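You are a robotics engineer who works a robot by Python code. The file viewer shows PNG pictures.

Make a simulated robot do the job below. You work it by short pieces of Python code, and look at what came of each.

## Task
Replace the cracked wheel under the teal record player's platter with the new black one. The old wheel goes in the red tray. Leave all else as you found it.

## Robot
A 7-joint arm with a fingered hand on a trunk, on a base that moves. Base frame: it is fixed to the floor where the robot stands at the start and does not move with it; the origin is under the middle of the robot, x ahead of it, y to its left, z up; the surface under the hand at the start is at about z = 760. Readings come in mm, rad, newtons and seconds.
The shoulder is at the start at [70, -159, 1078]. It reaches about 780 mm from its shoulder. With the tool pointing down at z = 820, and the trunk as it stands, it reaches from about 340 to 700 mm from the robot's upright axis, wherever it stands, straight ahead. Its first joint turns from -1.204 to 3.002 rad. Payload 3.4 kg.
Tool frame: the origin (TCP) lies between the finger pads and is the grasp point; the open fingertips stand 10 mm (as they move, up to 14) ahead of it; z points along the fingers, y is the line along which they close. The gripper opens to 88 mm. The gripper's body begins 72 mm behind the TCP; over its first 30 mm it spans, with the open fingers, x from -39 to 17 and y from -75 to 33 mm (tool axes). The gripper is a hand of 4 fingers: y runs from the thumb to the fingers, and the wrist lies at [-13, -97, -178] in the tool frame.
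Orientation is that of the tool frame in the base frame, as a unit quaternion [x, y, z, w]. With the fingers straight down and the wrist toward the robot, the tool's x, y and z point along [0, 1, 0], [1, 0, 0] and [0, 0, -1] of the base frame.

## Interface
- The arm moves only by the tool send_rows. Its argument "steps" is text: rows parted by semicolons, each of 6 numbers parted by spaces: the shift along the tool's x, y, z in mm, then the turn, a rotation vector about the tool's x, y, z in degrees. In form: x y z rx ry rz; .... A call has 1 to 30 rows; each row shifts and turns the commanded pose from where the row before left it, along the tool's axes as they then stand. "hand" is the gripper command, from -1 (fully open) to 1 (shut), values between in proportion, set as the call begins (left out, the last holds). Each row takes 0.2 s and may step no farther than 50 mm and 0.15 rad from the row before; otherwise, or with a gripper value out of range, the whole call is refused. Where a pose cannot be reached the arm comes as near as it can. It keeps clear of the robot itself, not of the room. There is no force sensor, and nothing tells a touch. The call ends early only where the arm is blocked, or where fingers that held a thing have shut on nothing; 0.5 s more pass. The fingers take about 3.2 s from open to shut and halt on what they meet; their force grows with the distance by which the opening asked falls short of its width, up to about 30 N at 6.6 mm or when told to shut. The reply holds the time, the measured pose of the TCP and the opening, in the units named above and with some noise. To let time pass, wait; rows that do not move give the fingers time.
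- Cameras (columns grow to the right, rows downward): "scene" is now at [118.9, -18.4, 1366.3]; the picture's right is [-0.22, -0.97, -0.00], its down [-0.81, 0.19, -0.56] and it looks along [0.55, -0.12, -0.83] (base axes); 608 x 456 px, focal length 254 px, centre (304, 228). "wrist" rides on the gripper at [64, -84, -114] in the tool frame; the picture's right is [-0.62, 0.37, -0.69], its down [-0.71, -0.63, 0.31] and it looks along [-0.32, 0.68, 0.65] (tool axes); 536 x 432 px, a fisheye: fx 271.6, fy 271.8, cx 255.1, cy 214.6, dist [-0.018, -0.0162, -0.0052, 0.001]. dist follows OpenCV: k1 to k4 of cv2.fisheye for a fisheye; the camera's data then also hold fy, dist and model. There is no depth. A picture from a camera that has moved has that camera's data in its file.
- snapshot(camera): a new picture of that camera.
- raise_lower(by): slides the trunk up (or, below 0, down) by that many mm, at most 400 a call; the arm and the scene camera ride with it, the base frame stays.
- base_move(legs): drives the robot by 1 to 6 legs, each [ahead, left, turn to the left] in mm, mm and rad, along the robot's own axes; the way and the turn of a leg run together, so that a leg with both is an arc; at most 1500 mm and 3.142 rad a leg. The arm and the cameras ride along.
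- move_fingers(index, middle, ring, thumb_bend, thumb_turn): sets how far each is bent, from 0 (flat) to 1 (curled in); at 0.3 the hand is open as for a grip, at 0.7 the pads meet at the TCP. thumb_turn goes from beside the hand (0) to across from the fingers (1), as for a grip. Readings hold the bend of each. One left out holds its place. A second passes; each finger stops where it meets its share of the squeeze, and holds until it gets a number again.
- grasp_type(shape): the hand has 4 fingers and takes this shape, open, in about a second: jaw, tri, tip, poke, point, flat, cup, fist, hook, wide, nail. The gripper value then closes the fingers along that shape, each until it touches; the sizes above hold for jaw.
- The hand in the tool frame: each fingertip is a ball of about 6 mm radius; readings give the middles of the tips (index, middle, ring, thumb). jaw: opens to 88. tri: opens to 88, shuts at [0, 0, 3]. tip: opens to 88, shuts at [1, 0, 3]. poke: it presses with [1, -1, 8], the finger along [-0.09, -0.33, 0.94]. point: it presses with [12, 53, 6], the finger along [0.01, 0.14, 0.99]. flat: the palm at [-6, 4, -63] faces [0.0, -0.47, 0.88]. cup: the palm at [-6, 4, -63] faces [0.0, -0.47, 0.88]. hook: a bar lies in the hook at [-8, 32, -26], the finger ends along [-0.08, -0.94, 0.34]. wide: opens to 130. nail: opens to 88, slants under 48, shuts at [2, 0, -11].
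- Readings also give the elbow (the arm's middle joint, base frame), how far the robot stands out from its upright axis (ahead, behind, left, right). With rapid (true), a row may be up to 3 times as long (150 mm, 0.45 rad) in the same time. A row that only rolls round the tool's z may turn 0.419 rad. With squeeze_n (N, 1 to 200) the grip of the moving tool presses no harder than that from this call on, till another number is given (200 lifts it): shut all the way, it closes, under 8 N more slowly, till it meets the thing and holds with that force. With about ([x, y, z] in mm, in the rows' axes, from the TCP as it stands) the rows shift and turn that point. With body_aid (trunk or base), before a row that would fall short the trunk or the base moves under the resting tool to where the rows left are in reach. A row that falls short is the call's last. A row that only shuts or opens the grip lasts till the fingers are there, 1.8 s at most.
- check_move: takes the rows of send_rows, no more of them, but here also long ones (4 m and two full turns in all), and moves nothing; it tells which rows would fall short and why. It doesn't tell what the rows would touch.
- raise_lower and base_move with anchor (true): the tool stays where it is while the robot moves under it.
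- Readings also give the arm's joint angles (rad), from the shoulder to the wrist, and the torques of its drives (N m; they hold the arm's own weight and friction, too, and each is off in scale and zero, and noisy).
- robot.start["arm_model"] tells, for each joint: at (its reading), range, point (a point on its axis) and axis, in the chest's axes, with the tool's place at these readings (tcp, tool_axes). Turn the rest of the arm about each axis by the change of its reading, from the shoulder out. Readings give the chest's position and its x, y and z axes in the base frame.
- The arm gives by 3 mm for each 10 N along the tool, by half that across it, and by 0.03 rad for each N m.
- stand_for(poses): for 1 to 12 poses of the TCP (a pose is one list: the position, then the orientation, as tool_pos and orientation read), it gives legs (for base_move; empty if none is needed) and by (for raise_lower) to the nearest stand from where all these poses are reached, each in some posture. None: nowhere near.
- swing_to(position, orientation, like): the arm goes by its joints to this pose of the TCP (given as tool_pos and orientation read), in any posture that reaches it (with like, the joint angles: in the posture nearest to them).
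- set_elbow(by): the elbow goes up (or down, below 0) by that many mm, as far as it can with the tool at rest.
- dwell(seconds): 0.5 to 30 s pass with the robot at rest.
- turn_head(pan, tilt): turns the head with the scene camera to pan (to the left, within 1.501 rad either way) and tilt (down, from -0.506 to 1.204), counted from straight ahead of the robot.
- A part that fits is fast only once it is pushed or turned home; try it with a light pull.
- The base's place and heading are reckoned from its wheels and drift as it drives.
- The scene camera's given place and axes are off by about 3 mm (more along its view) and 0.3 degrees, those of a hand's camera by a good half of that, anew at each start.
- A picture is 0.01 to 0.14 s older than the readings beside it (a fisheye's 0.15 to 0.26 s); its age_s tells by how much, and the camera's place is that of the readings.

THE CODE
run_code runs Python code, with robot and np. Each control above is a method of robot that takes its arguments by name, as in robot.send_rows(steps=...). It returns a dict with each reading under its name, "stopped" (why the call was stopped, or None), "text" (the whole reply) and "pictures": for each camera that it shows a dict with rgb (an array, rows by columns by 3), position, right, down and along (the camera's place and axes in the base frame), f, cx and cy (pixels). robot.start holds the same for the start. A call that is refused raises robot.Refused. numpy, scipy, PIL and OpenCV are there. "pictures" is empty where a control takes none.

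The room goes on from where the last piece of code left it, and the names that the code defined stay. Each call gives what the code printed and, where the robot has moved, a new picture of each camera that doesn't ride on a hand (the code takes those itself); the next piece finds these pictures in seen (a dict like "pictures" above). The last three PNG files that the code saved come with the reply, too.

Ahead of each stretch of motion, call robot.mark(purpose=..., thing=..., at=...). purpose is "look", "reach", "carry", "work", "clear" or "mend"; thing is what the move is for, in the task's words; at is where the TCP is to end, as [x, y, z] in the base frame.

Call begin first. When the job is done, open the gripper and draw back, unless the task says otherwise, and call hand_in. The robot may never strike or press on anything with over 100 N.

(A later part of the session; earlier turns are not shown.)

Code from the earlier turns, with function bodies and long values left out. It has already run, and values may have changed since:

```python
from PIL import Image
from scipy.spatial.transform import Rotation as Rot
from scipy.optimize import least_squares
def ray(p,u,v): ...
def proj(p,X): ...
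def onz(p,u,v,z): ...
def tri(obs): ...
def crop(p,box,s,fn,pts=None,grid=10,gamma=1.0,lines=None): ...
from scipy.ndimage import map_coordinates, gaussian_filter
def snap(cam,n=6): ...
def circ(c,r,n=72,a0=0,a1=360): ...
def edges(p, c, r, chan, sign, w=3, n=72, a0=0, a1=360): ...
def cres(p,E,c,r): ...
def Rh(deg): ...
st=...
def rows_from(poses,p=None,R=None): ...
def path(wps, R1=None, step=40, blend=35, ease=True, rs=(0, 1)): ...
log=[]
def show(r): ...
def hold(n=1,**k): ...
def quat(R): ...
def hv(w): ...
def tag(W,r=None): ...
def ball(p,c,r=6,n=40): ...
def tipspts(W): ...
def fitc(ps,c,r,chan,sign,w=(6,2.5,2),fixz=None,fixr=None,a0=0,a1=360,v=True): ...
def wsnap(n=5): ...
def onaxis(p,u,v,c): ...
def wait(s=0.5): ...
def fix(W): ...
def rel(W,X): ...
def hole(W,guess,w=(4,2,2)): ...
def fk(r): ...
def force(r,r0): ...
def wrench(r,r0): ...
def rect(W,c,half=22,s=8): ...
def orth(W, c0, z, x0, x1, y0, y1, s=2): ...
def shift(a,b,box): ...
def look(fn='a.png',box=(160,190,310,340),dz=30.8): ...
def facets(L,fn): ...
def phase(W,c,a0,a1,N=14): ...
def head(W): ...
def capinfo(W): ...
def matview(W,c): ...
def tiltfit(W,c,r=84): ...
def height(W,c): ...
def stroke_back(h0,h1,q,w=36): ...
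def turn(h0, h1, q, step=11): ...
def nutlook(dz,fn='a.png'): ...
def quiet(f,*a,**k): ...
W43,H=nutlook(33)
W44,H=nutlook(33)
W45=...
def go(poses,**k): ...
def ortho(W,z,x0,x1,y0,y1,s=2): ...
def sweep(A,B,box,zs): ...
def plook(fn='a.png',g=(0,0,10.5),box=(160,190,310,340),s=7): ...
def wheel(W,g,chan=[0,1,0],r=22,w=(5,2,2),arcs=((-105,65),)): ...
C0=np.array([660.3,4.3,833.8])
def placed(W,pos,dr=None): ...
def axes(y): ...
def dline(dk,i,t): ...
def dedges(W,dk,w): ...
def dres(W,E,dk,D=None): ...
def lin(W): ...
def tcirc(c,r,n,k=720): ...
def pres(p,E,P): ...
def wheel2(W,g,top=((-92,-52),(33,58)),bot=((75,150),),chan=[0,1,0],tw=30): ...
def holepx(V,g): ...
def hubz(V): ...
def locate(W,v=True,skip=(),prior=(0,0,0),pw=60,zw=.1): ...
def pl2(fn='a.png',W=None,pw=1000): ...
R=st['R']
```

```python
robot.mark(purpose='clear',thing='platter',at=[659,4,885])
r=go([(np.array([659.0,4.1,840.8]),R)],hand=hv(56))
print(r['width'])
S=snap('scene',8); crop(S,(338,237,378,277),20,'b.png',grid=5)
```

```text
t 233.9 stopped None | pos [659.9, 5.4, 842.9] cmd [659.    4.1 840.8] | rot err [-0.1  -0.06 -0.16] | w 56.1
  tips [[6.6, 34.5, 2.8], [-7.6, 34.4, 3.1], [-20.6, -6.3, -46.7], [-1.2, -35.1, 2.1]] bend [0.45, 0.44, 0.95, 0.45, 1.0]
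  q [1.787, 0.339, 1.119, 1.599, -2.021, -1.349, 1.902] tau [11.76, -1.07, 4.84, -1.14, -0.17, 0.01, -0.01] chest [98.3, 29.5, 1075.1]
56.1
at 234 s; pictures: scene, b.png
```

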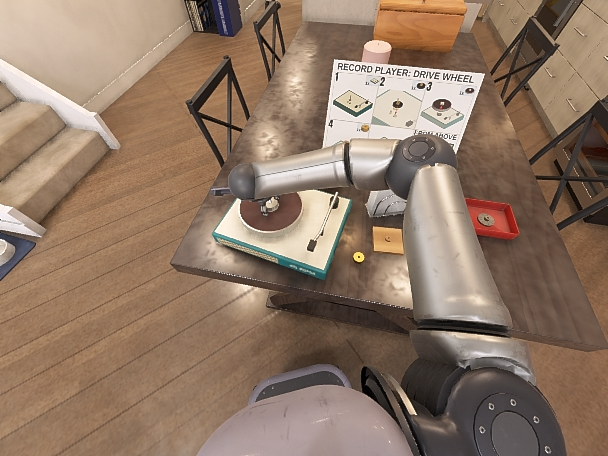

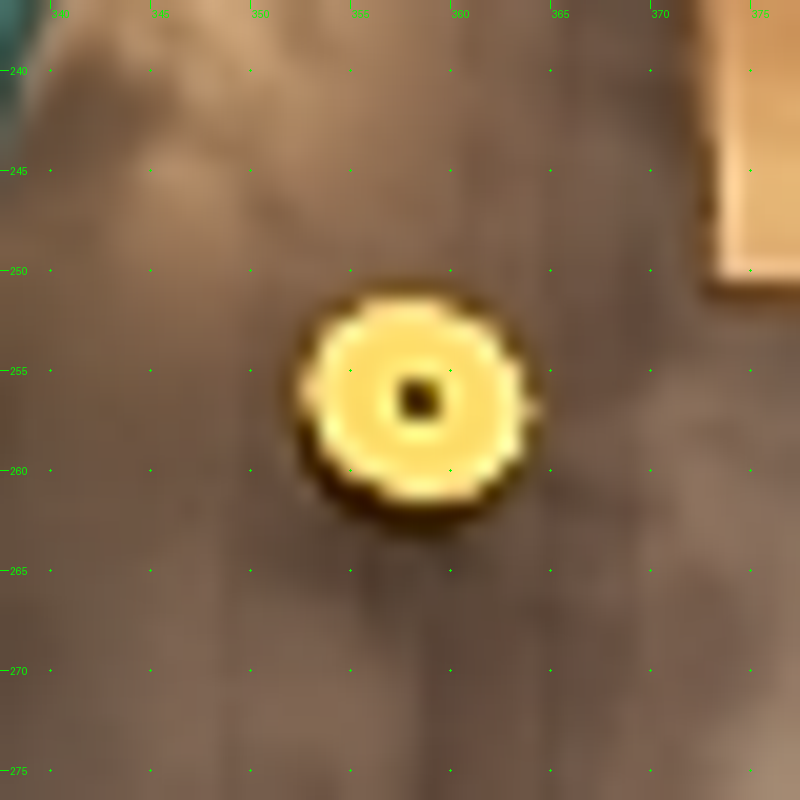

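```python
print(onz(S,358.4,256.5,772.5))
robot.mark(purpose='reach',thing='platter nut',at=[486,-196,755])
P=path([(659,4,893),(496,-190,885),(486,-196,828)],Rh(6),step=40,blend=22,rs=(0.15,0.8))
print(len(P),[p[0].round() for p in P])
r=go(P)
r=robot.grasp_type(shape='nail'); st['r']=r; show(r)
W=wsnap(4)
N0=np.array([487,-195,772.5])
crop(W,(0,0,536,432),2,'a.png',grid=0,pts=proj(W,circ(N0,14)))
```

```text
[ 487.87 -195.98  772.5 ]
11 [array([659.,   4., 854.]), array([658.,   3., 881.]), array([636., -23., 892.]), array([612., -52., 891.]), array([587., -82., 889.]), array([ 562., -111.,  888.]), array([ 538., -140.,  887.]), array([ 513., -170.,  886.]), array([ 493., -192.,  867.]), array([ 488., -195.,  841.]), array([ 486., -196.,  828.])]
t 236.8 stopped None | pos [484.5, -194.2, 828.5] cmd [ 486. -196.  828.] | rot err [ 0.01 -0.16 -0.41] | w 54.6
  tips [[6.6, 34.5, 2.8], [-7.2, 34.5, 3.5], [-20.6, -6.3, -46.7], [0.4, -34.4, 2.0]] bend [0.45, 0.44, 0.95, 0.45, 0.99]
  q [2.035, 1.651, 0.819, 2.45, -2.332, -0.97, 0.934] tau [4.0, -4.87, 4.97, 1.05, -0.39, 0.27, 0.04] chest [99.3, 27.7, 1077.1]
t 237.7 stopped None | pos [484.6, -194.2, 828.5] cmd [ 486. -196.  828.] | rot err [ 0.01 -0.16 -0.41] | w 83.0
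  tips [[-0.4, 48.9, 2.1], [-7.4, -3.1, -38.7], [-20.6, -6.3, -46.7], [0.7, -50.2, 0.8]] bend [0.3, 0.92, 0.95, 0.34, 0.98]
  q [2.035, 1.651, 0.819, 2.45, -2.332, -0.97, 0.934] tau [4.47, -4.52, 5.4, 1.03, -0.3, 0.2, -0.01] chest [99.3, 27.7, 1077.1]
at 238 s; pictures: scene, a.png
```

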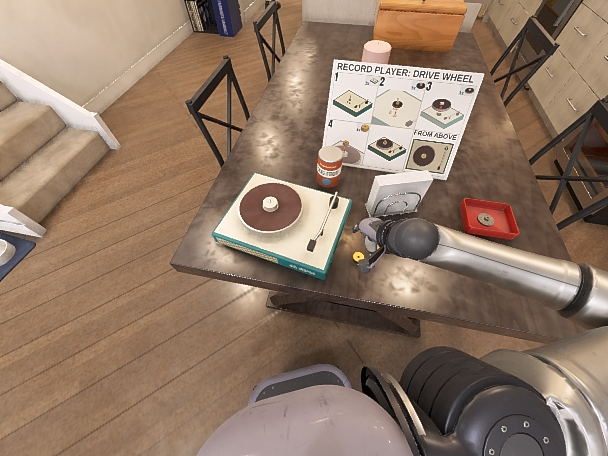

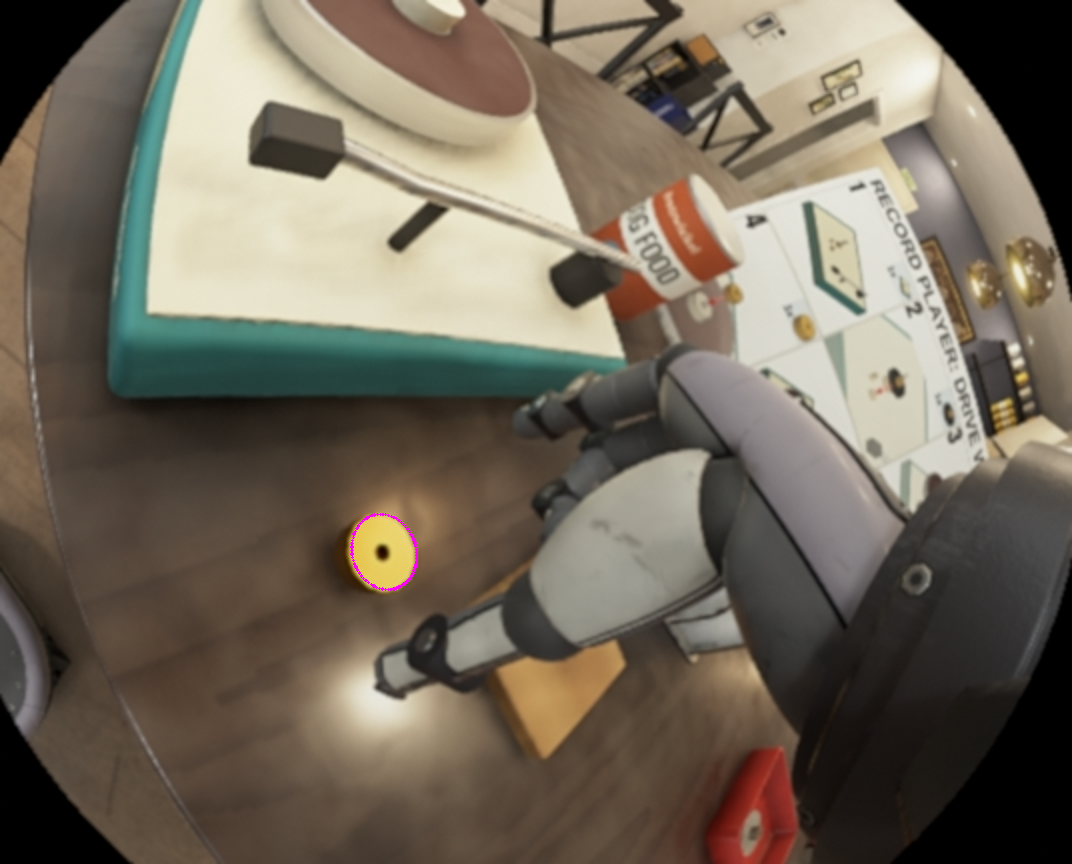

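```python
c,rr=fitc([W],N0,14,[1,1,0],-1,w=(4,2,2),fixz=772.5)
print(c,rr,rel(W,c),W['tp'],W['cp'])
ch,uv=hole(W,c); print(ch,rel(W,ch))
crop(W,(160,245,225,305),14,'a.png',grid=0,pts=np.r_[proj(W,circ(c,rr)),proj(W,circ(c-[0,0,12],rr))])
for p,R_,r in log:
    if r.get('shape')=='nail' and abs(p[0]-486)<10: print(r['time_s'],p,r['tool_pos'],r['width'],r['fingertips'][0],r['fingertips'][3])
```

```text
fit [ 485.84 -194.49  772.5 ] 14.35 med res 0.1 72
[ 485.84 -194.49  772.5 ] 14.34735650631718 [-0.51  1.01 56.  ] [ 484.6 -194.2  828.5] [ 486. -196.  828.]
[ 485.85 -194.41  772.5 ] [-0.43  1.02 56.  ]
153.4 [ 486. -196.  772.] [487.4, -195.9, 772.3] 20.8 [1.7, 15.9, -9.8] [1.7, -17.9, -11.3]
155.0 [ 486. -196.  754.] [487.1, -194.4, 756.1] 20.5 [1.7, 15.9, -9.8] [1.7, -17.7, -11.9]
156.5 [ 486. -196.  766.] [485.6, -194.1, 765.9] 40.3 [1.4, 26.0, -9.4] [0.3, -27.3, -11.9]
at 238 s; pictures: a.png
```

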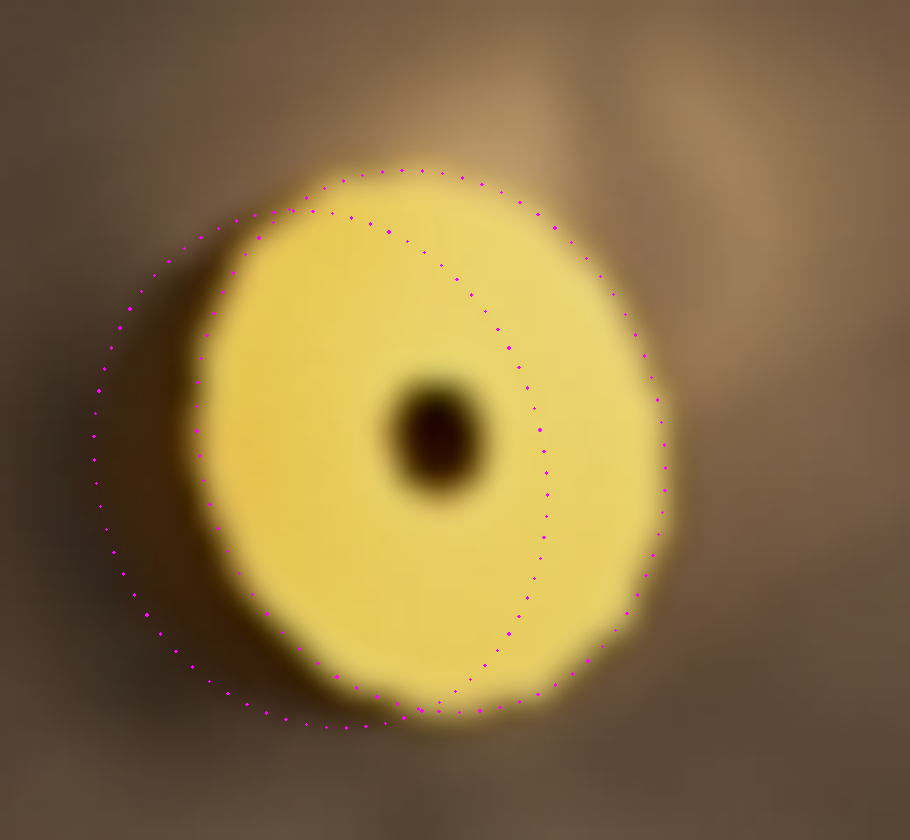

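```python
P=path([(486,-196.5,772)],step=11)
r=go(P+[P[-1]]*2,hand=hv(39))
W1=wsnap(4)
c1,rr=fitc([W1],c,14,[1,1,0],-1,w=(4,2,2),fixz=772.5)
ch1,uv1=hole(W1,c1); print(ch1,rel(W1,ch1))
crop(W1,(170,200,300,330),7,'a.png',grid=0,pts=np.r_[proj(W1,circ(c1,rr)),tipspts(W1)])
```

```text
t 239.6 stopped None | pos [487.0, -194.9, 773.3] cmd [ 486.  -196.5  772. ] | rot err [ 0.01 -0.16 -0.49] | w 41.1
  tips [[0.8, 26.0, -11.7], [-7.2, -2.8, -39.8], [-20.6, -6.3, -46.7], [0.8, -26.7, -10.7]] bend [0.6, 0.93, 0.95, 0.38, 1.0]
  q [1.934, 1.545, 0.686, 2.367, -2.581, -0.822, 1.138] tau [4.48, -4.08, 5.0, 1.41, -0.35, 0.18, 0.03] chest [99.4, 27.7, 1077.1]
fit [ 488.61 -195.01  772.5 ] 14.23 med res 0.12 65
[ 488.38 -194.89  772.5 ] [-0.13  1.38  0.8 ]
at 240 s; pictures: scene, a.png
```

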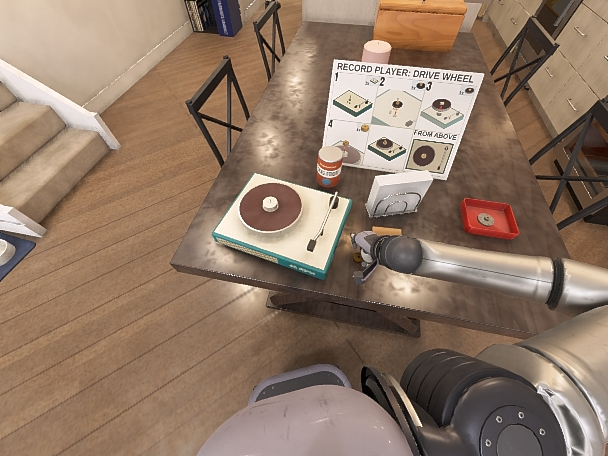

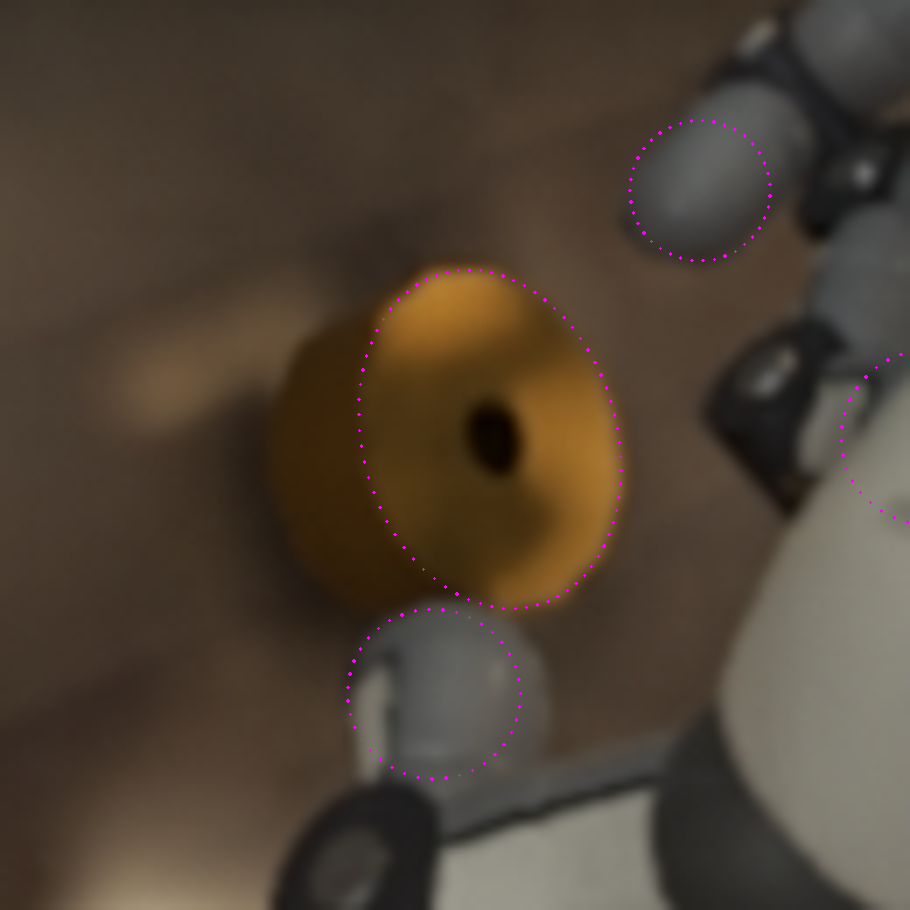

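```python
P=path([(486.7,-197,756.2)],step=6)
r=go(P)
r=hold(3,hand=1,squeeze_n=10)
W2=wsnap(4)
crop(W2,(190,190,320,320),7,'a.png',grid=0,pts=tipspts(W2))
```

```text
t 240.8 stopped None | pos [487.5, -196.5, 757.1] cmd [ 486.7 -197.   756.2] | rot err [ 0.01 -0.16 -0.41] | w 41.1
  tips [[0.8, 26.0, -11.7], [-7.2, -2.8, -39.8], [-20.6, -6.3, -46.7], [0.8, -26.7, -10.7]] bend [0.6, 0.93, 0.95, 0.38, 1.0]
  q [1.895, 1.499, 0.656, 2.332, -2.662, -0.784, 1.22] tau [4.72, -3.9, 4.79, 1.23, -0.37, 0.19, 0.05] chest [99.4, 27.7, 1077.1]
t 242.8 stopped None | pos [487.4, -196.5, 756.8] cmd [ 486.7 -197.   756.2] | rot err [ 0.01 -0.16 -0.41] | w 19.7
  tips [[2.3, 14.5, -10.1], [-7.3, -3.4, -46.6], [-21.3, -6.3, -53.7], [1.4, -17.5, -10.8]] bend [0.72, 0.99, 1.0, 0.5, 1.0]
  q [1.895, 1.499, 0.656, 2.332, -2.663, -0.782, 1.22] tau [5.63, -3.51, 5.09, 1.7, -0.34, 0.14, 0.01] chest [99.4, 27.7, 1077.1]
at 243 s; pictures: scene, a.png
```

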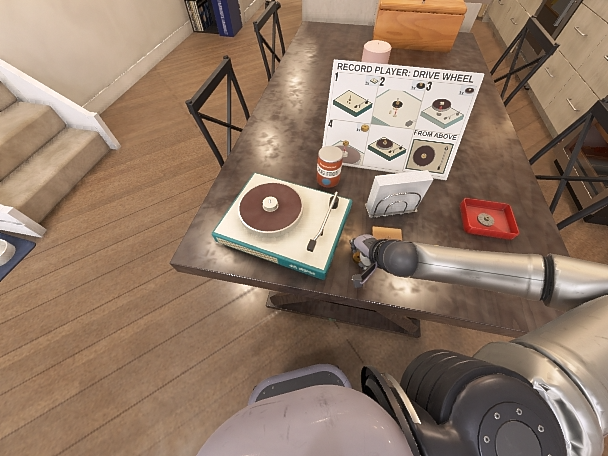

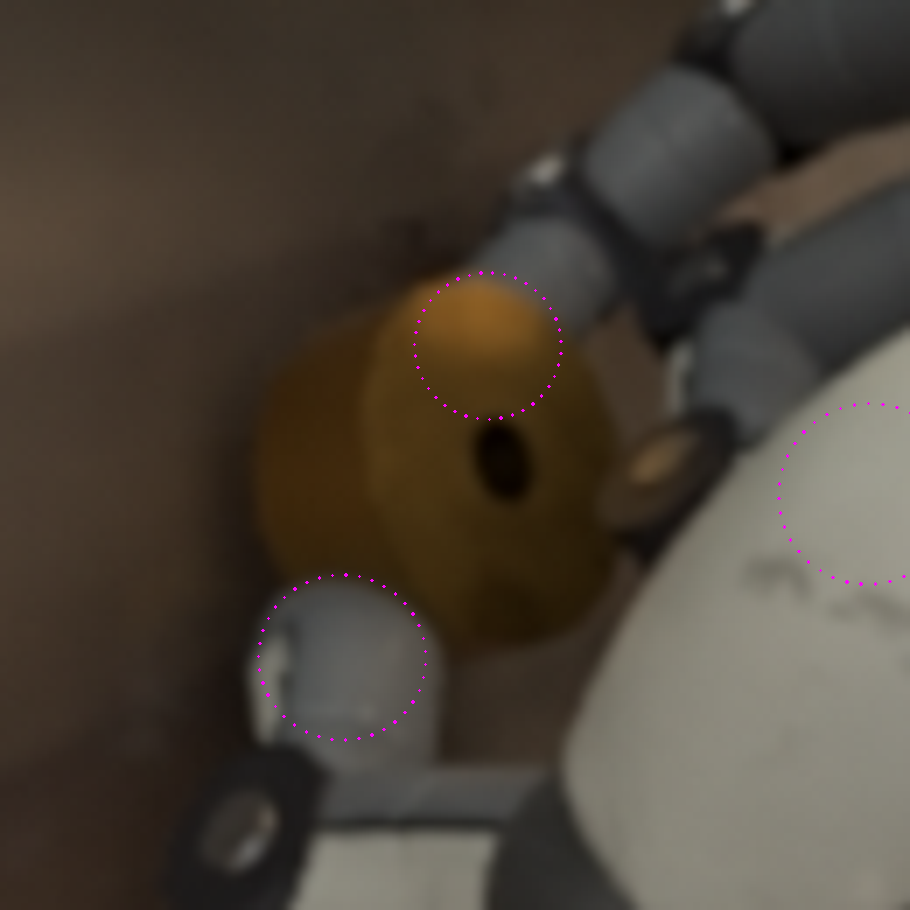

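```python
robot.mark(purpose='carry',thing='platter nut',at=[659.5,4.6,850])
P=path([(486.5,-196.5,830),(497,-188,884),(659.5,4.6,884),(659.5,4.6,864)],Rh(124),step=35,blend=25,rs=(0.25,0.97))
print(len(P),[(p[0].round()) for p in P][::3])
r=go(P+[P[-1]]*2)
r_free=r
W3=wsnap(4)
crop(W3,(0,0,536,432),2,'b.png',grid=0)
crop(W3,(170,200,310,340),7,'a.png',grid=10)
```

```text
23 [array([ 487., -197.,  763.]), array([ 487., -197.,  813.]), array([ 494., -190.,  867.]), array([ 526., -153.,  884.]), array([ 562., -111.,  884.]), array([598., -69., 884.]), array([634., -26., 884.]), array([660.,   5., 870.])]
t 247.9 stopped None | pos [661.8, 5.0, 864.0] cmd [659.5   4.6 864. ] | rot err [ 0.25 -0.04 -0.17] | w 19.4
  tips [[2.3, 14.5, -10.1], [-6.6, -1.8, -49.7], [-22.5, -3.8, -54.9], [1.4, -17.5, -10.8]] bend [0.72, 1.0, 1.0, 0.5, 1.0]
  q [1.604, 0.216, 1.297, 0.656, -0.698, -1.56, -1.791] tau [14.84, -1.02, 4.32, -0.95, 0.28, -0.11, 0.03] chest [100.5, 27.8, 1075.0]
at 248 s; pictures: scene, b.png, a.png
```

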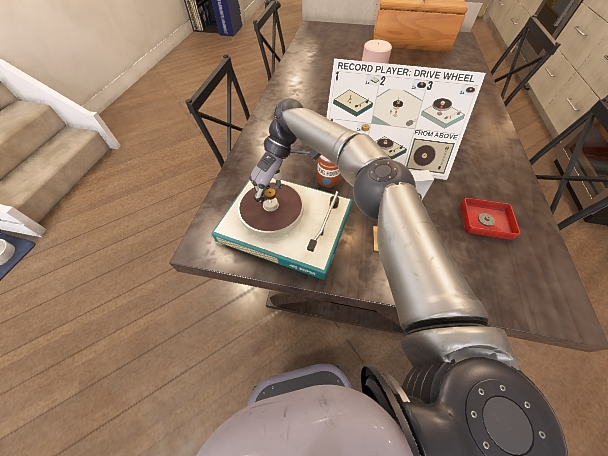

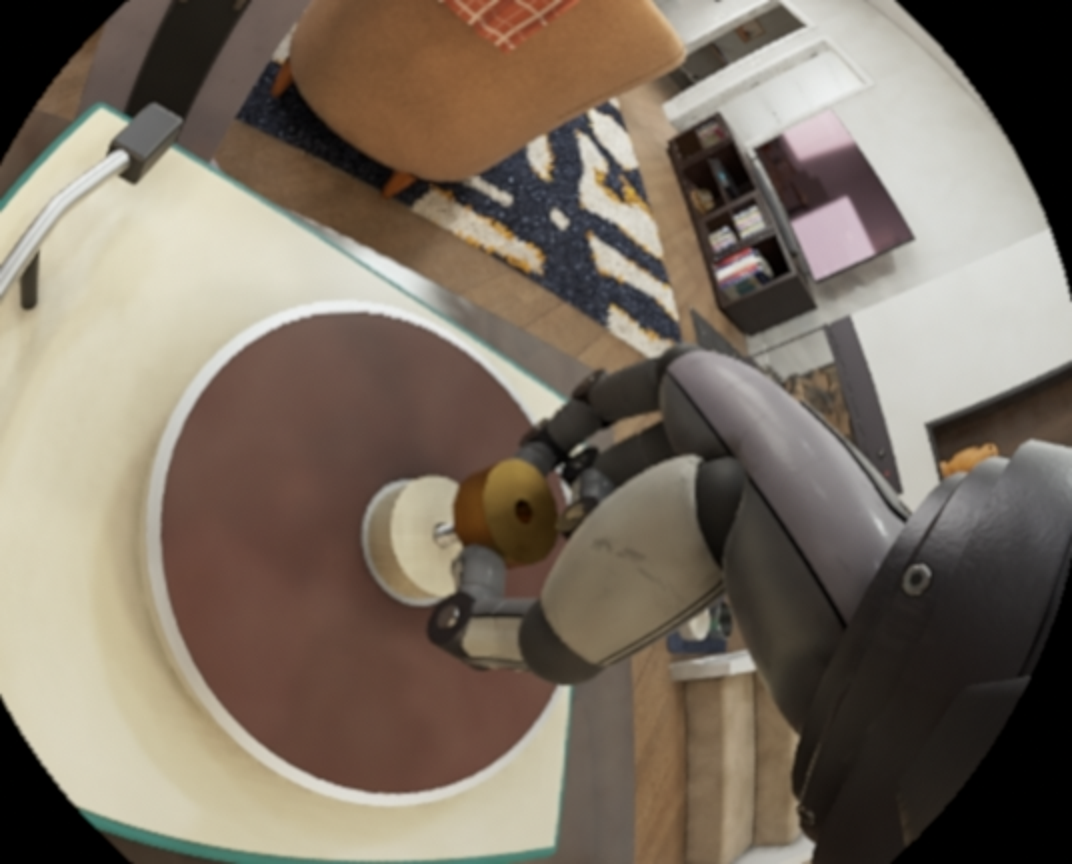

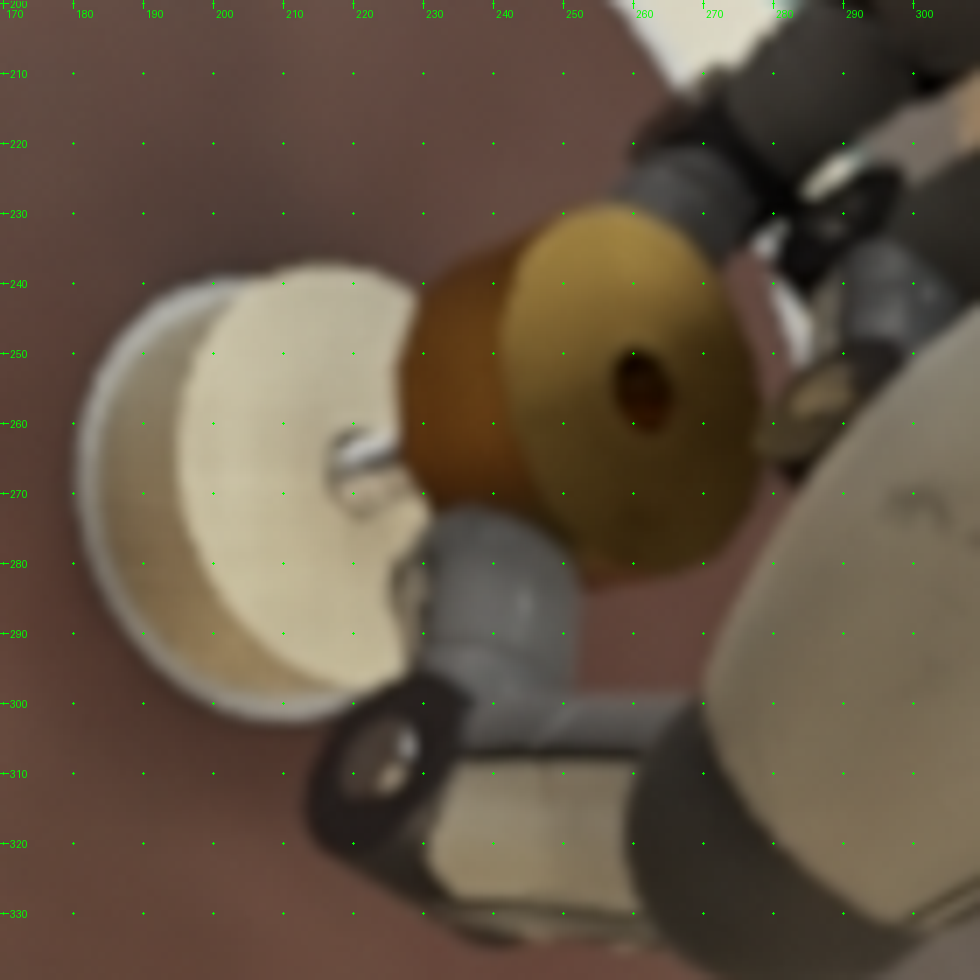

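```python
cm,_=fitc([W3],[661.5,4.8,833.8],84,[0,1,0],1,w=(6,2,2),fixr=84); W3['mat']=cm
print('mat rel',rel(W3,cm), tiltfit(W3,cm)[:2])
g=W3['tp']+W3['tR']@np.array([1,-1,-16.])
ch,uv=hole(W3,g,w=(3,2,2)); print(uv)
for z in (-15,-16,-17):
    X=onz(W3,*uv,W3['tp'][2]-z); print(z,rel(W3,X),'err to mat centre',(X-cm))
for k,v in list(globals().items()):
    if isinstance(v,dict) and 'rgb' in v and 'dz' in v and 'mat' in v:
        try:
            c_=v['mat']; cc,uv_=hole(v,c_+[0,0,v['dz']],w=(3,2,2)); top=onaxis(v,*uv_,c_)
            print(k,round(head(v)),'uv',uv_.round(1),'top rel',rel(v,top),'top-mat',(top-c_),'tips',v['tips'][0],v['tips'][3],'cmd',v['cp'])
        except Exception as e: print(k,e)
```

```text
fit [661.27   6.06 831.05] 84 med res 0.1 69
mat rel [-0.05  1.02 32.95] (array([661.2 ,   6.07, 831.07]), array([-0.09,  0.1 ]))
[261.39 255.37]
-15 [ -0.75   2.93 -14.98] err to mat centre [-0.48  1.71 47.95]
-16 [ -0.09   2.05 -15.99] err to mat centre [-0.54  0.61 48.95]
-17 [  0.56   1.17 -17.  ] err to mat centre [-0.59 -0.49 49.95]
W40 66 uv [260.2 256.2] top rel [  1.07   0.08 -17.09] top-mat [-0.17  0.31 32.34] tips [  2.2  15.9 -10. ] [  2.2 -19.1 -11.3] cmd [661.     3.6  849.79]
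W41 66 uv [260.9 257.1] top rel [ -0.8    1.63 -15.28] top-mat [-0.08  0.15 32.4 ] tips [ 0.5 29.6 -9.5] [  0.2 -29.3 -11.5] cmd [661.     3.6  849.79]
W42 -92 uv [264.5 258.7] top rel [ -1.35   0.14 -18.17] top-mat [-0.22  0.19 32.02] tips [  1.6  25.7 -11.9] [  0.7 -24.3 -11.8] cmd [660.2   4.6 846.9]
W43 118 uv [260.  259.9] top rel [ -1.44   0.28 -14.64] top-mat [ 0.02 -0.   32.77] tips [ 1.6 16.9 -9.6] [  2.1 -18.3 -10.7] cmd [659.9   4.4 850.8]
W44 124 uv [259.3 259.8] top rel [ -1.28   0.33 -14.26] top-mat [-0.27  0.02 32.93] tips [ 1.6 16.9 -9.6] [  2.1 -18.3 -10.7] cmd [660.6   4.8 854.6]
W45 124 uv [261.3 255.1] top rel [  0.66   1.29 -16.94] top-mat [-1.55  0.07 37.81] tips [ 1.7 15.9 -9.8] [  1.8 -16.7 -12.5] cmd [660.     4.8  854.29]
at 248 s; pictures: none, as the robot has not moved
```

```python
S=snap('scene',12)
cs,_=fitc([S],C0,84,[0,1,0],1,w=(3,2,2),fixr=None,fixz=833.8)
print(cs)
crop(S,(255,182,287,216),28,'b.png',grid=0,pts=np.r_[proj(S,circ(cs+[0,0,49],13.9)),proj(S,circ(cs+[0,0,37],13.9)),proj(S,circ(cs+[0,0,14],19.3)),proj(S,cs+np.outer([14,23,49],[0,0,1]))])
ims=[]
for v in (W43,W44,W45,W3):
    crop(v,(215,220,290,295),7,'t.png',grid=0,gamma=.7); ims.append(np.array(Image.open('t.png')))
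Image.fromarray(np.vstack([np.hstack(ims[:2]),np.hstack(ims[2:])])).save('a.png')
```

```text
fit [660.08   3.29 833.8 ] 83.2 med res 0.1 70
[660.08   3.29 833.8 ]
at 248 s; pictures: b.png, t.png, a.png
```

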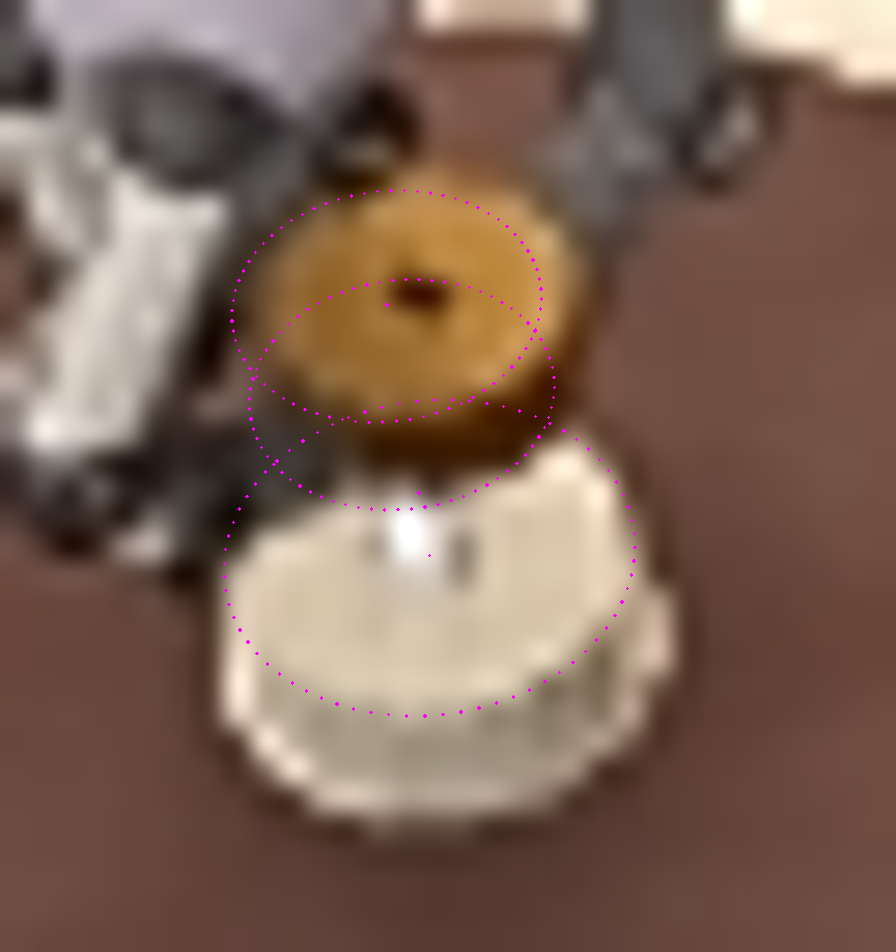

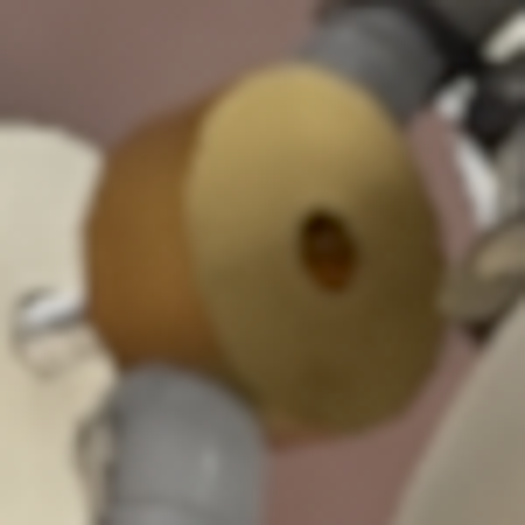

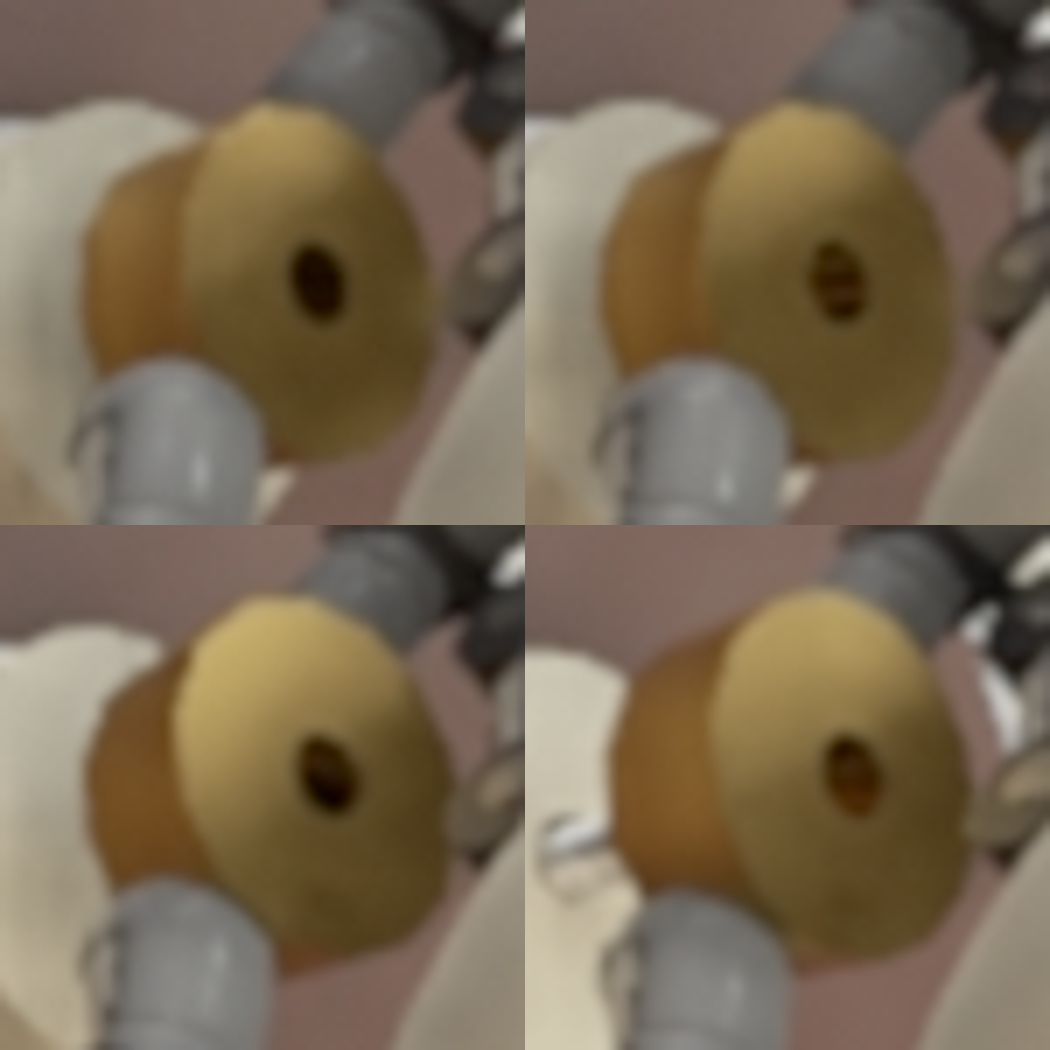

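```python
def ncirc(c,t,r,a,dz=0):
    Rr=Rot.from_rotvec([-np.radians(t[1]),np.radians(t[0]),0]).as_matrix(); a=np.radians(a)
    return c+np.c_[r*np.cos(a),r*np.sin(a),np.full(len(a),dz)]@Rr.T
def cedges(p,c,t,r,a,dz,w):
    uv=proj(p,ncirc(c,t,r,a,dz)); tt=proj(p,ncirc(c,t,r,a+.5,dz))-uv; nn=np.c_[tt[:,1],-tt[:,0]]; nn/=np.linalg.norm(nn,axis=1)[:,None]
    s=np.arange(-w,w+.01,.1); I=np.array(p['rgb'],float); out=[]
    for q,m in zip(uv,nn):
        L=q+s[:,None]*m; v=np.stack([map_coordinates(I[...,k],[L[:,1],L[:,0]],order=1) for k in range(3)],1)
        g=np.linalg.norm(np.gradient(gaussian_filter(v,(6,0),mode='nearest'),axis=0),axis=1)*10; i=g.argmax()
        if 3<i<len(s)-4 and g[i]>3: out.append([*L[i],g[i]])
    return np.array(out)
def nres(p,E,c,t,r,dz):
    C=proj(p,ncirc(c,t,r,np.arange(0,360,.5),dz)); d=np.linalg.norm(E[:,None,:2]-C[None],axis=2); i=d.argmin(1)
    tt=C[(i+1)%720]-C[i-1]; nn=np.c_[tt[:,1],-tt[:,0]]; nn/=np.linalg.norm(nn,axis=1)[:,None]
    return ((E[:,:2]-C[i])*nn).sum(1)
def nutfit(p,c,r=13.85,fn=None):
    h=head(p); x=np.r_[c,0,0]
    for w in (3.5,2.5,2):
        E1=cedges(p,x[:3],x[3:5],r,np.arange(0,360,4.),0,w); E2=cedges(p,x[:3],x[3:5],r,h+np.arange(60,145,3.),-12,w)
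        o=least_squares(lambda x:np.r_[nres(p,E1,x[:3],x[3:5],r,0),nres(p,E2,x[:3],x[3:5],r,-12)],x,loss='cauchy',f_scale=.4); x=o.x
    if fn: crop(p,(210,215,295,300),12,fn,grid=0,gamma=.7,pts=np.r_[E1[:,:2],E2[:,:2]],lines=[proj(p,ncirc(x[:3],x[3:],r,np.arange(0,361,5.),d)) for d in (0,-12)])
    return x
for nm,v,dz in (('43',W43,32.8),('44',W44,32.9),('45',W45,38),('now',W3,50.5)):
    x=nutfit(v,v['mat']+[0,0,dz],fn='a.png'); print(nm,x[:3]-v['mat'],'tilt',x[3:],'rel',rel(v,x[:3]))
# scene: hole and top face
for z in (49,50,51,52,53):
    print(z,onz(S,255+419/28-.5,182+294/28-.5,833.8+z)-cs, onz(W3,*uv,cm[2]+z)-cm)
```

```text
43 [ 0.06  0.94 31.87] tilt [-0.66  0.23] rel [ -1.92   1.09 -13.73]
44 [-0.26  0.44 32.44] tilt [-0.39  0.32] rel [ -1.52   0.68 -13.77]
45 [-1.55 -0.86 38.56] tilt [-5.6  -3.47] rel [  1.17   0.53 -17.69]
now [-0.82 -2.41 51.75] tilt [ 0.03 -0.05] rel [  1.82  -0.28 -18.81]
49 [ 0.63 -3.02 49.  ] [-0.54  0.55 49.  ]
50 [-0.28 -2.99 50.  ] [-0.6  -0.55 50.  ]
51 [-1.2  -2.97 51.  ] [-0.65 -1.66 51.  ]
52 [-2.12 -2.94 52.  ] [-0.71 -2.76 52.  ]
53 [-3.03 -2.92 53.  ] [-0.77 -3.86 53.  ]
at 248 s; pictures: a.png
```

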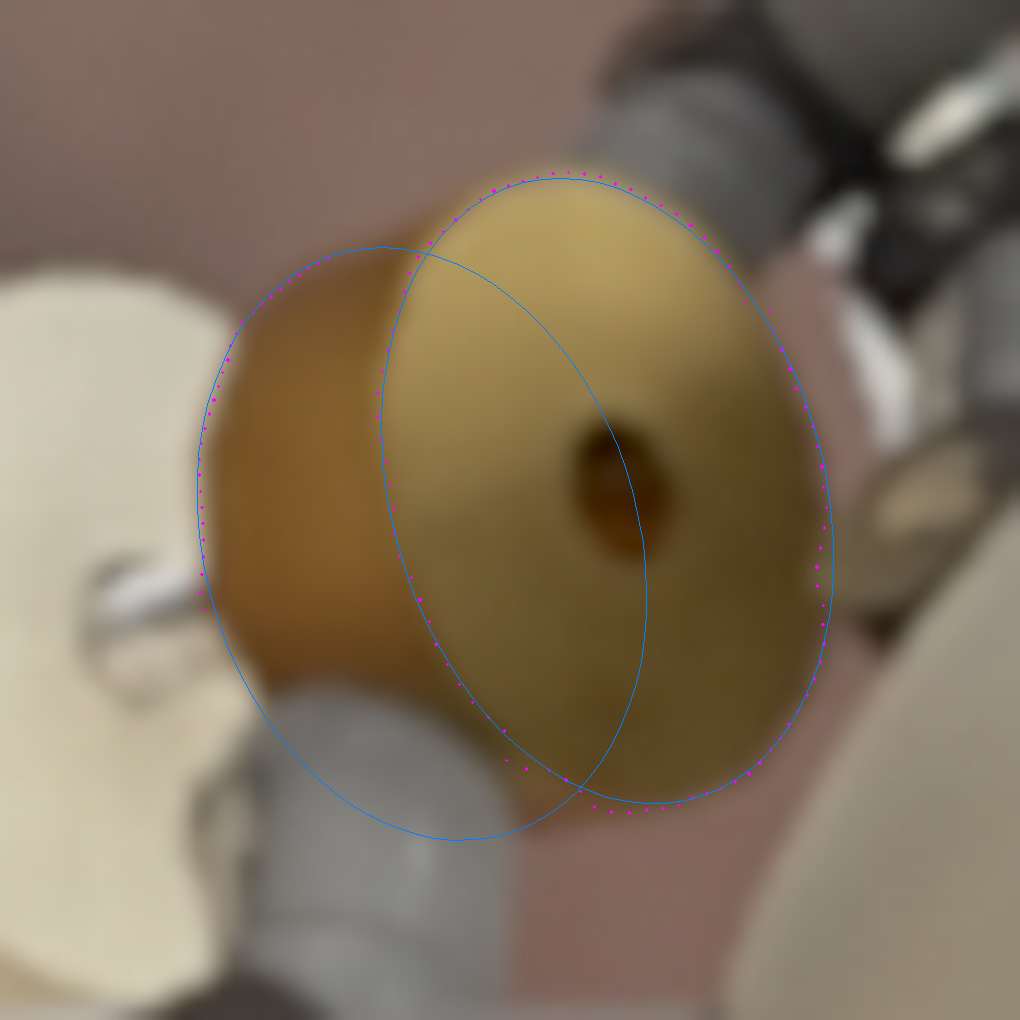

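```python
P=path([(660.2,7.4,849.2)],step=5)
r=go(P+[P[-1]]*2); r_free=r
NREL=np.array([2.05,-0.6,-19.1])
def nchk(fn='a.png'):
    W=wsnap(4); cm,_=fitc([W],[661.5,4.8,833.8],84,[0,1,0],1,w=(6,2,2),fixr=84,v=False); W['mat']=cm
    g=W['tp']+W['tR']@NREL; x=nutfit(W,g,fn=None); _,uv=hole(W,x[:3],w=(3,2,2))
    print('>> head',round(head(W)),'fit',x[:3]-cm,'tilt',x[3:],'rel',rel(W,x[:3]),'| rigid',g-cm,'uv',uv,'onaxis',onaxis(W,*uv,cm)-cm,'wrench',wrench(st['r'],r_free))
    crop(W,(170,200,310,340),7,fn,grid=0,gamma=.8); return W
W4=nchk()
S=snap('scene',12)
cs,_=fitc([S],C0,84,[0,1,0],1,w=(3,2,2),fixr=None,fixz=833.8)
crop(S,(255,182,287,216),28,'b.png',grid=0,pts=np.r_[proj(S,circ(cs+[0,0,37.3],13.9)),proj(S,circ(cs+[0,0,25.3],13.9)),proj(S,cs+np.outer([37.3],[0,0,1]))])
```

```text
t 249.6 stopped None | pos [663.3, 7.4, 850.1] cmd [660.2   7.4 849.2] | rot err [ 0.22  0.07 -0.17] | w 19.3
  tips [[2.3, 14.5, -10.1], [-6.6, -1.8, -49.7], [-22.5, -3.8, -54.9], [1.4, -17.5, -10.8]] bend [0.72, 1.0, 1.0, 0.5, 1.0]
  q [1.574, 0.195, 1.288, 0.627, -0.7, -1.545, -1.81] tau [15.69, -1.11, 4.39, -0.5, 0.64, -0.43, 0.04] chest [101.0, 27.6, 1075.0]
>> head 124 fit [ 0.23  0.52 34.23] tilt [ 0.12 -0.27] rel [  1.63  -0.48 -18.29] | rigid [-0.04  0.18 35.03] uv [260.94 255.84] onaxis [ 0.25 -0.01 34.83] wrench [0. 0. 0. 0.]
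fit [660.05   3.26 833.8 ] 83.19 med res 0.1 71
at 250 s; pictures: scene, a.png, b.png
```

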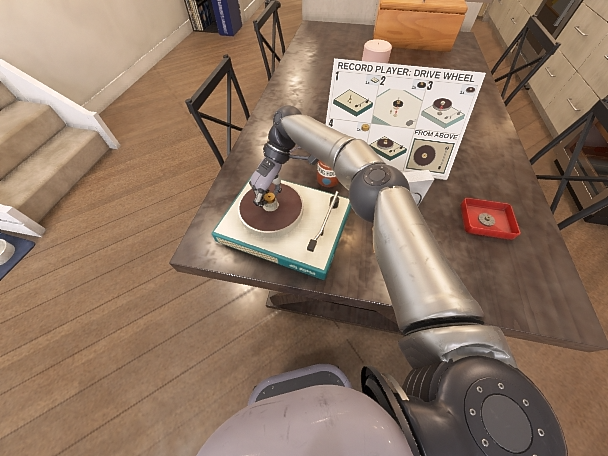

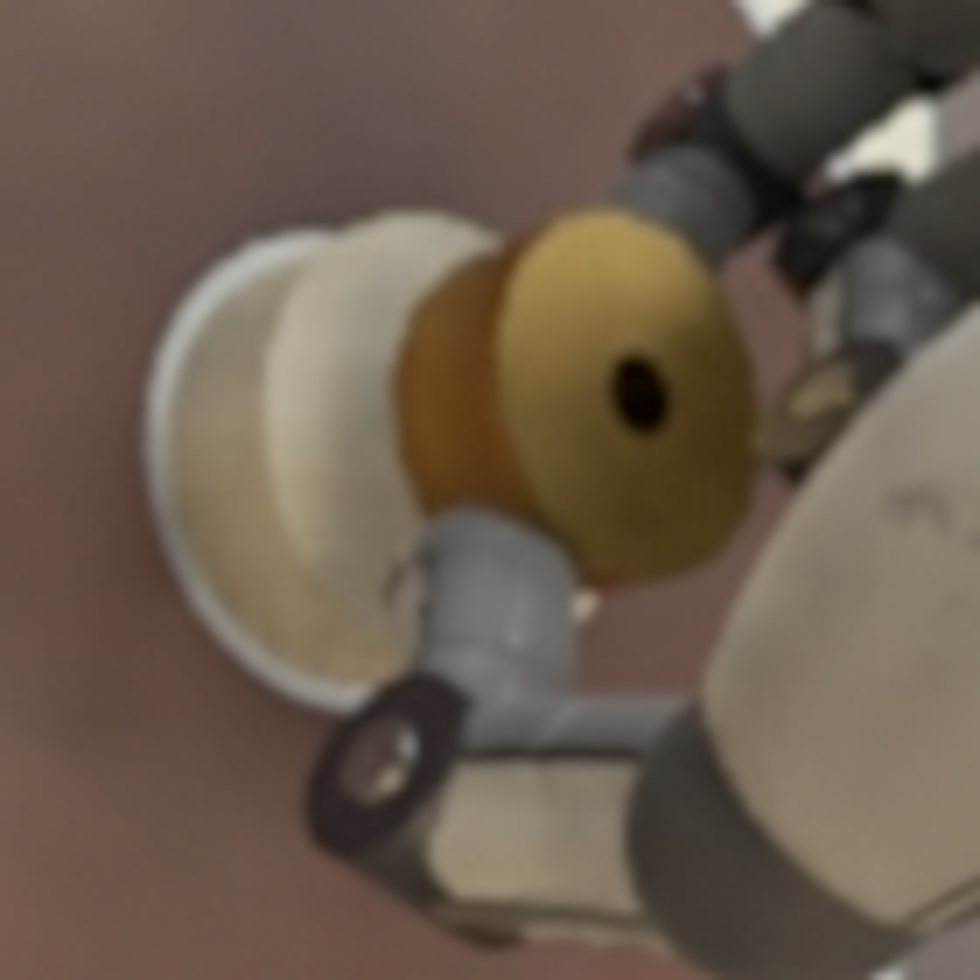

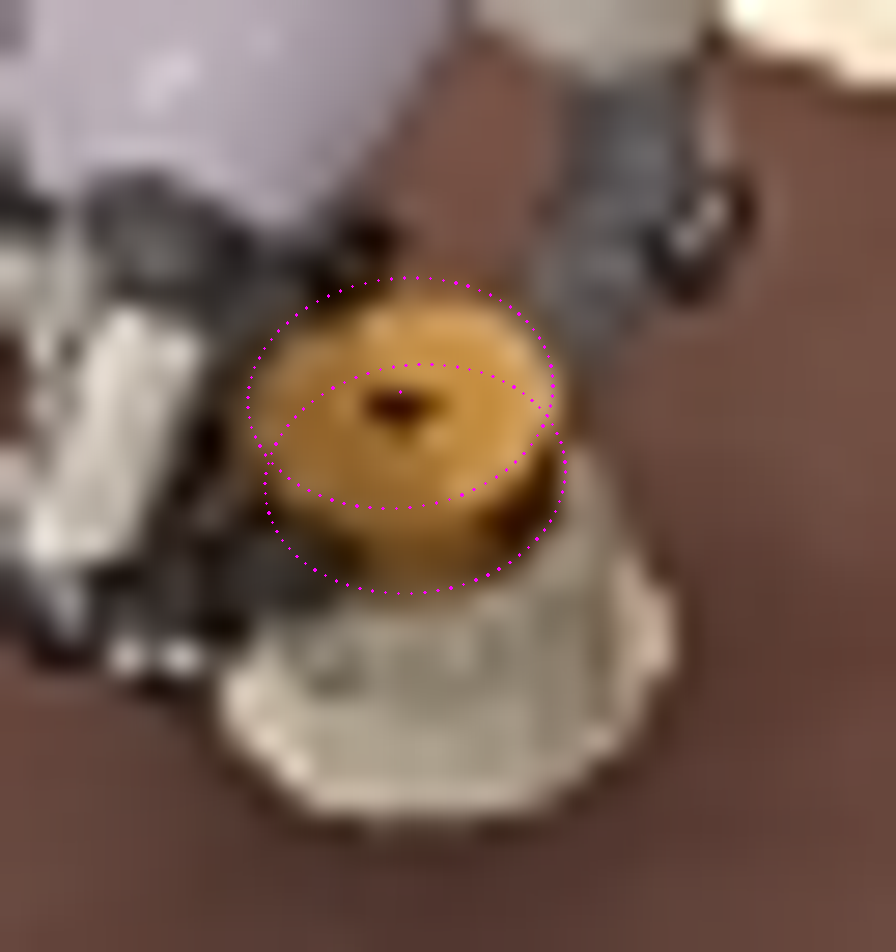

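```python
robot.mark(purpose='work',thing='platter nut',at=[659,5,846])
def axp(h,z,off=(1.9,-0.55)):
    A=np.array([659.0,4.4+1.5*max(h,0)/124,z]); return (A-Rh(h)@np.array([*off,0]),Rh(h))
hs=np.r_[124,120,np.linspace(112,-94,26),-98]
P=[axp(h,846.2-(124-h)/360) for h in hs]
print(len(P))
r=go(P+[P[-1]])
total=-222
W5=nchk('a.png')
```

```text
29
t 256.4 stopped None | pos [659.2, 4.9, 847.3] cmd [657.04   4.12 845.58] | rot err [ 0.22 -0.13 -0.15] | w 19.6
  tips [[2.5, 14.5, -9.7], [-6.6, -1.8, -49.7], [-22.0, -2.9, -55.0], [2.1, -17.8, -12.4]] bend [0.71, 1.0, 1.0, 0.5, 1.0]
  q [1.794, -0.131, 0.817, 0.86, -1.23, -1.7, 2.52] tau [12.58, -0.05, 2.94, -3.23, -0.14, -0.39, -0.05] chest [99.5, 28.4, 1077.9]
>> head -98 fit [ 0.02 -0.98 32.97] tilt [0.42 0.11] rel [  1.48   0.24 -19.03] | rigid [ 0.71 -0.23 33.05] uv [262.58 254.6 ] onaxis [ 0.53 -0.53 33.71] wrench [ 3.17 -4.06 -2.23  0.15]
at 256 s; pictures: scene, a.png
```

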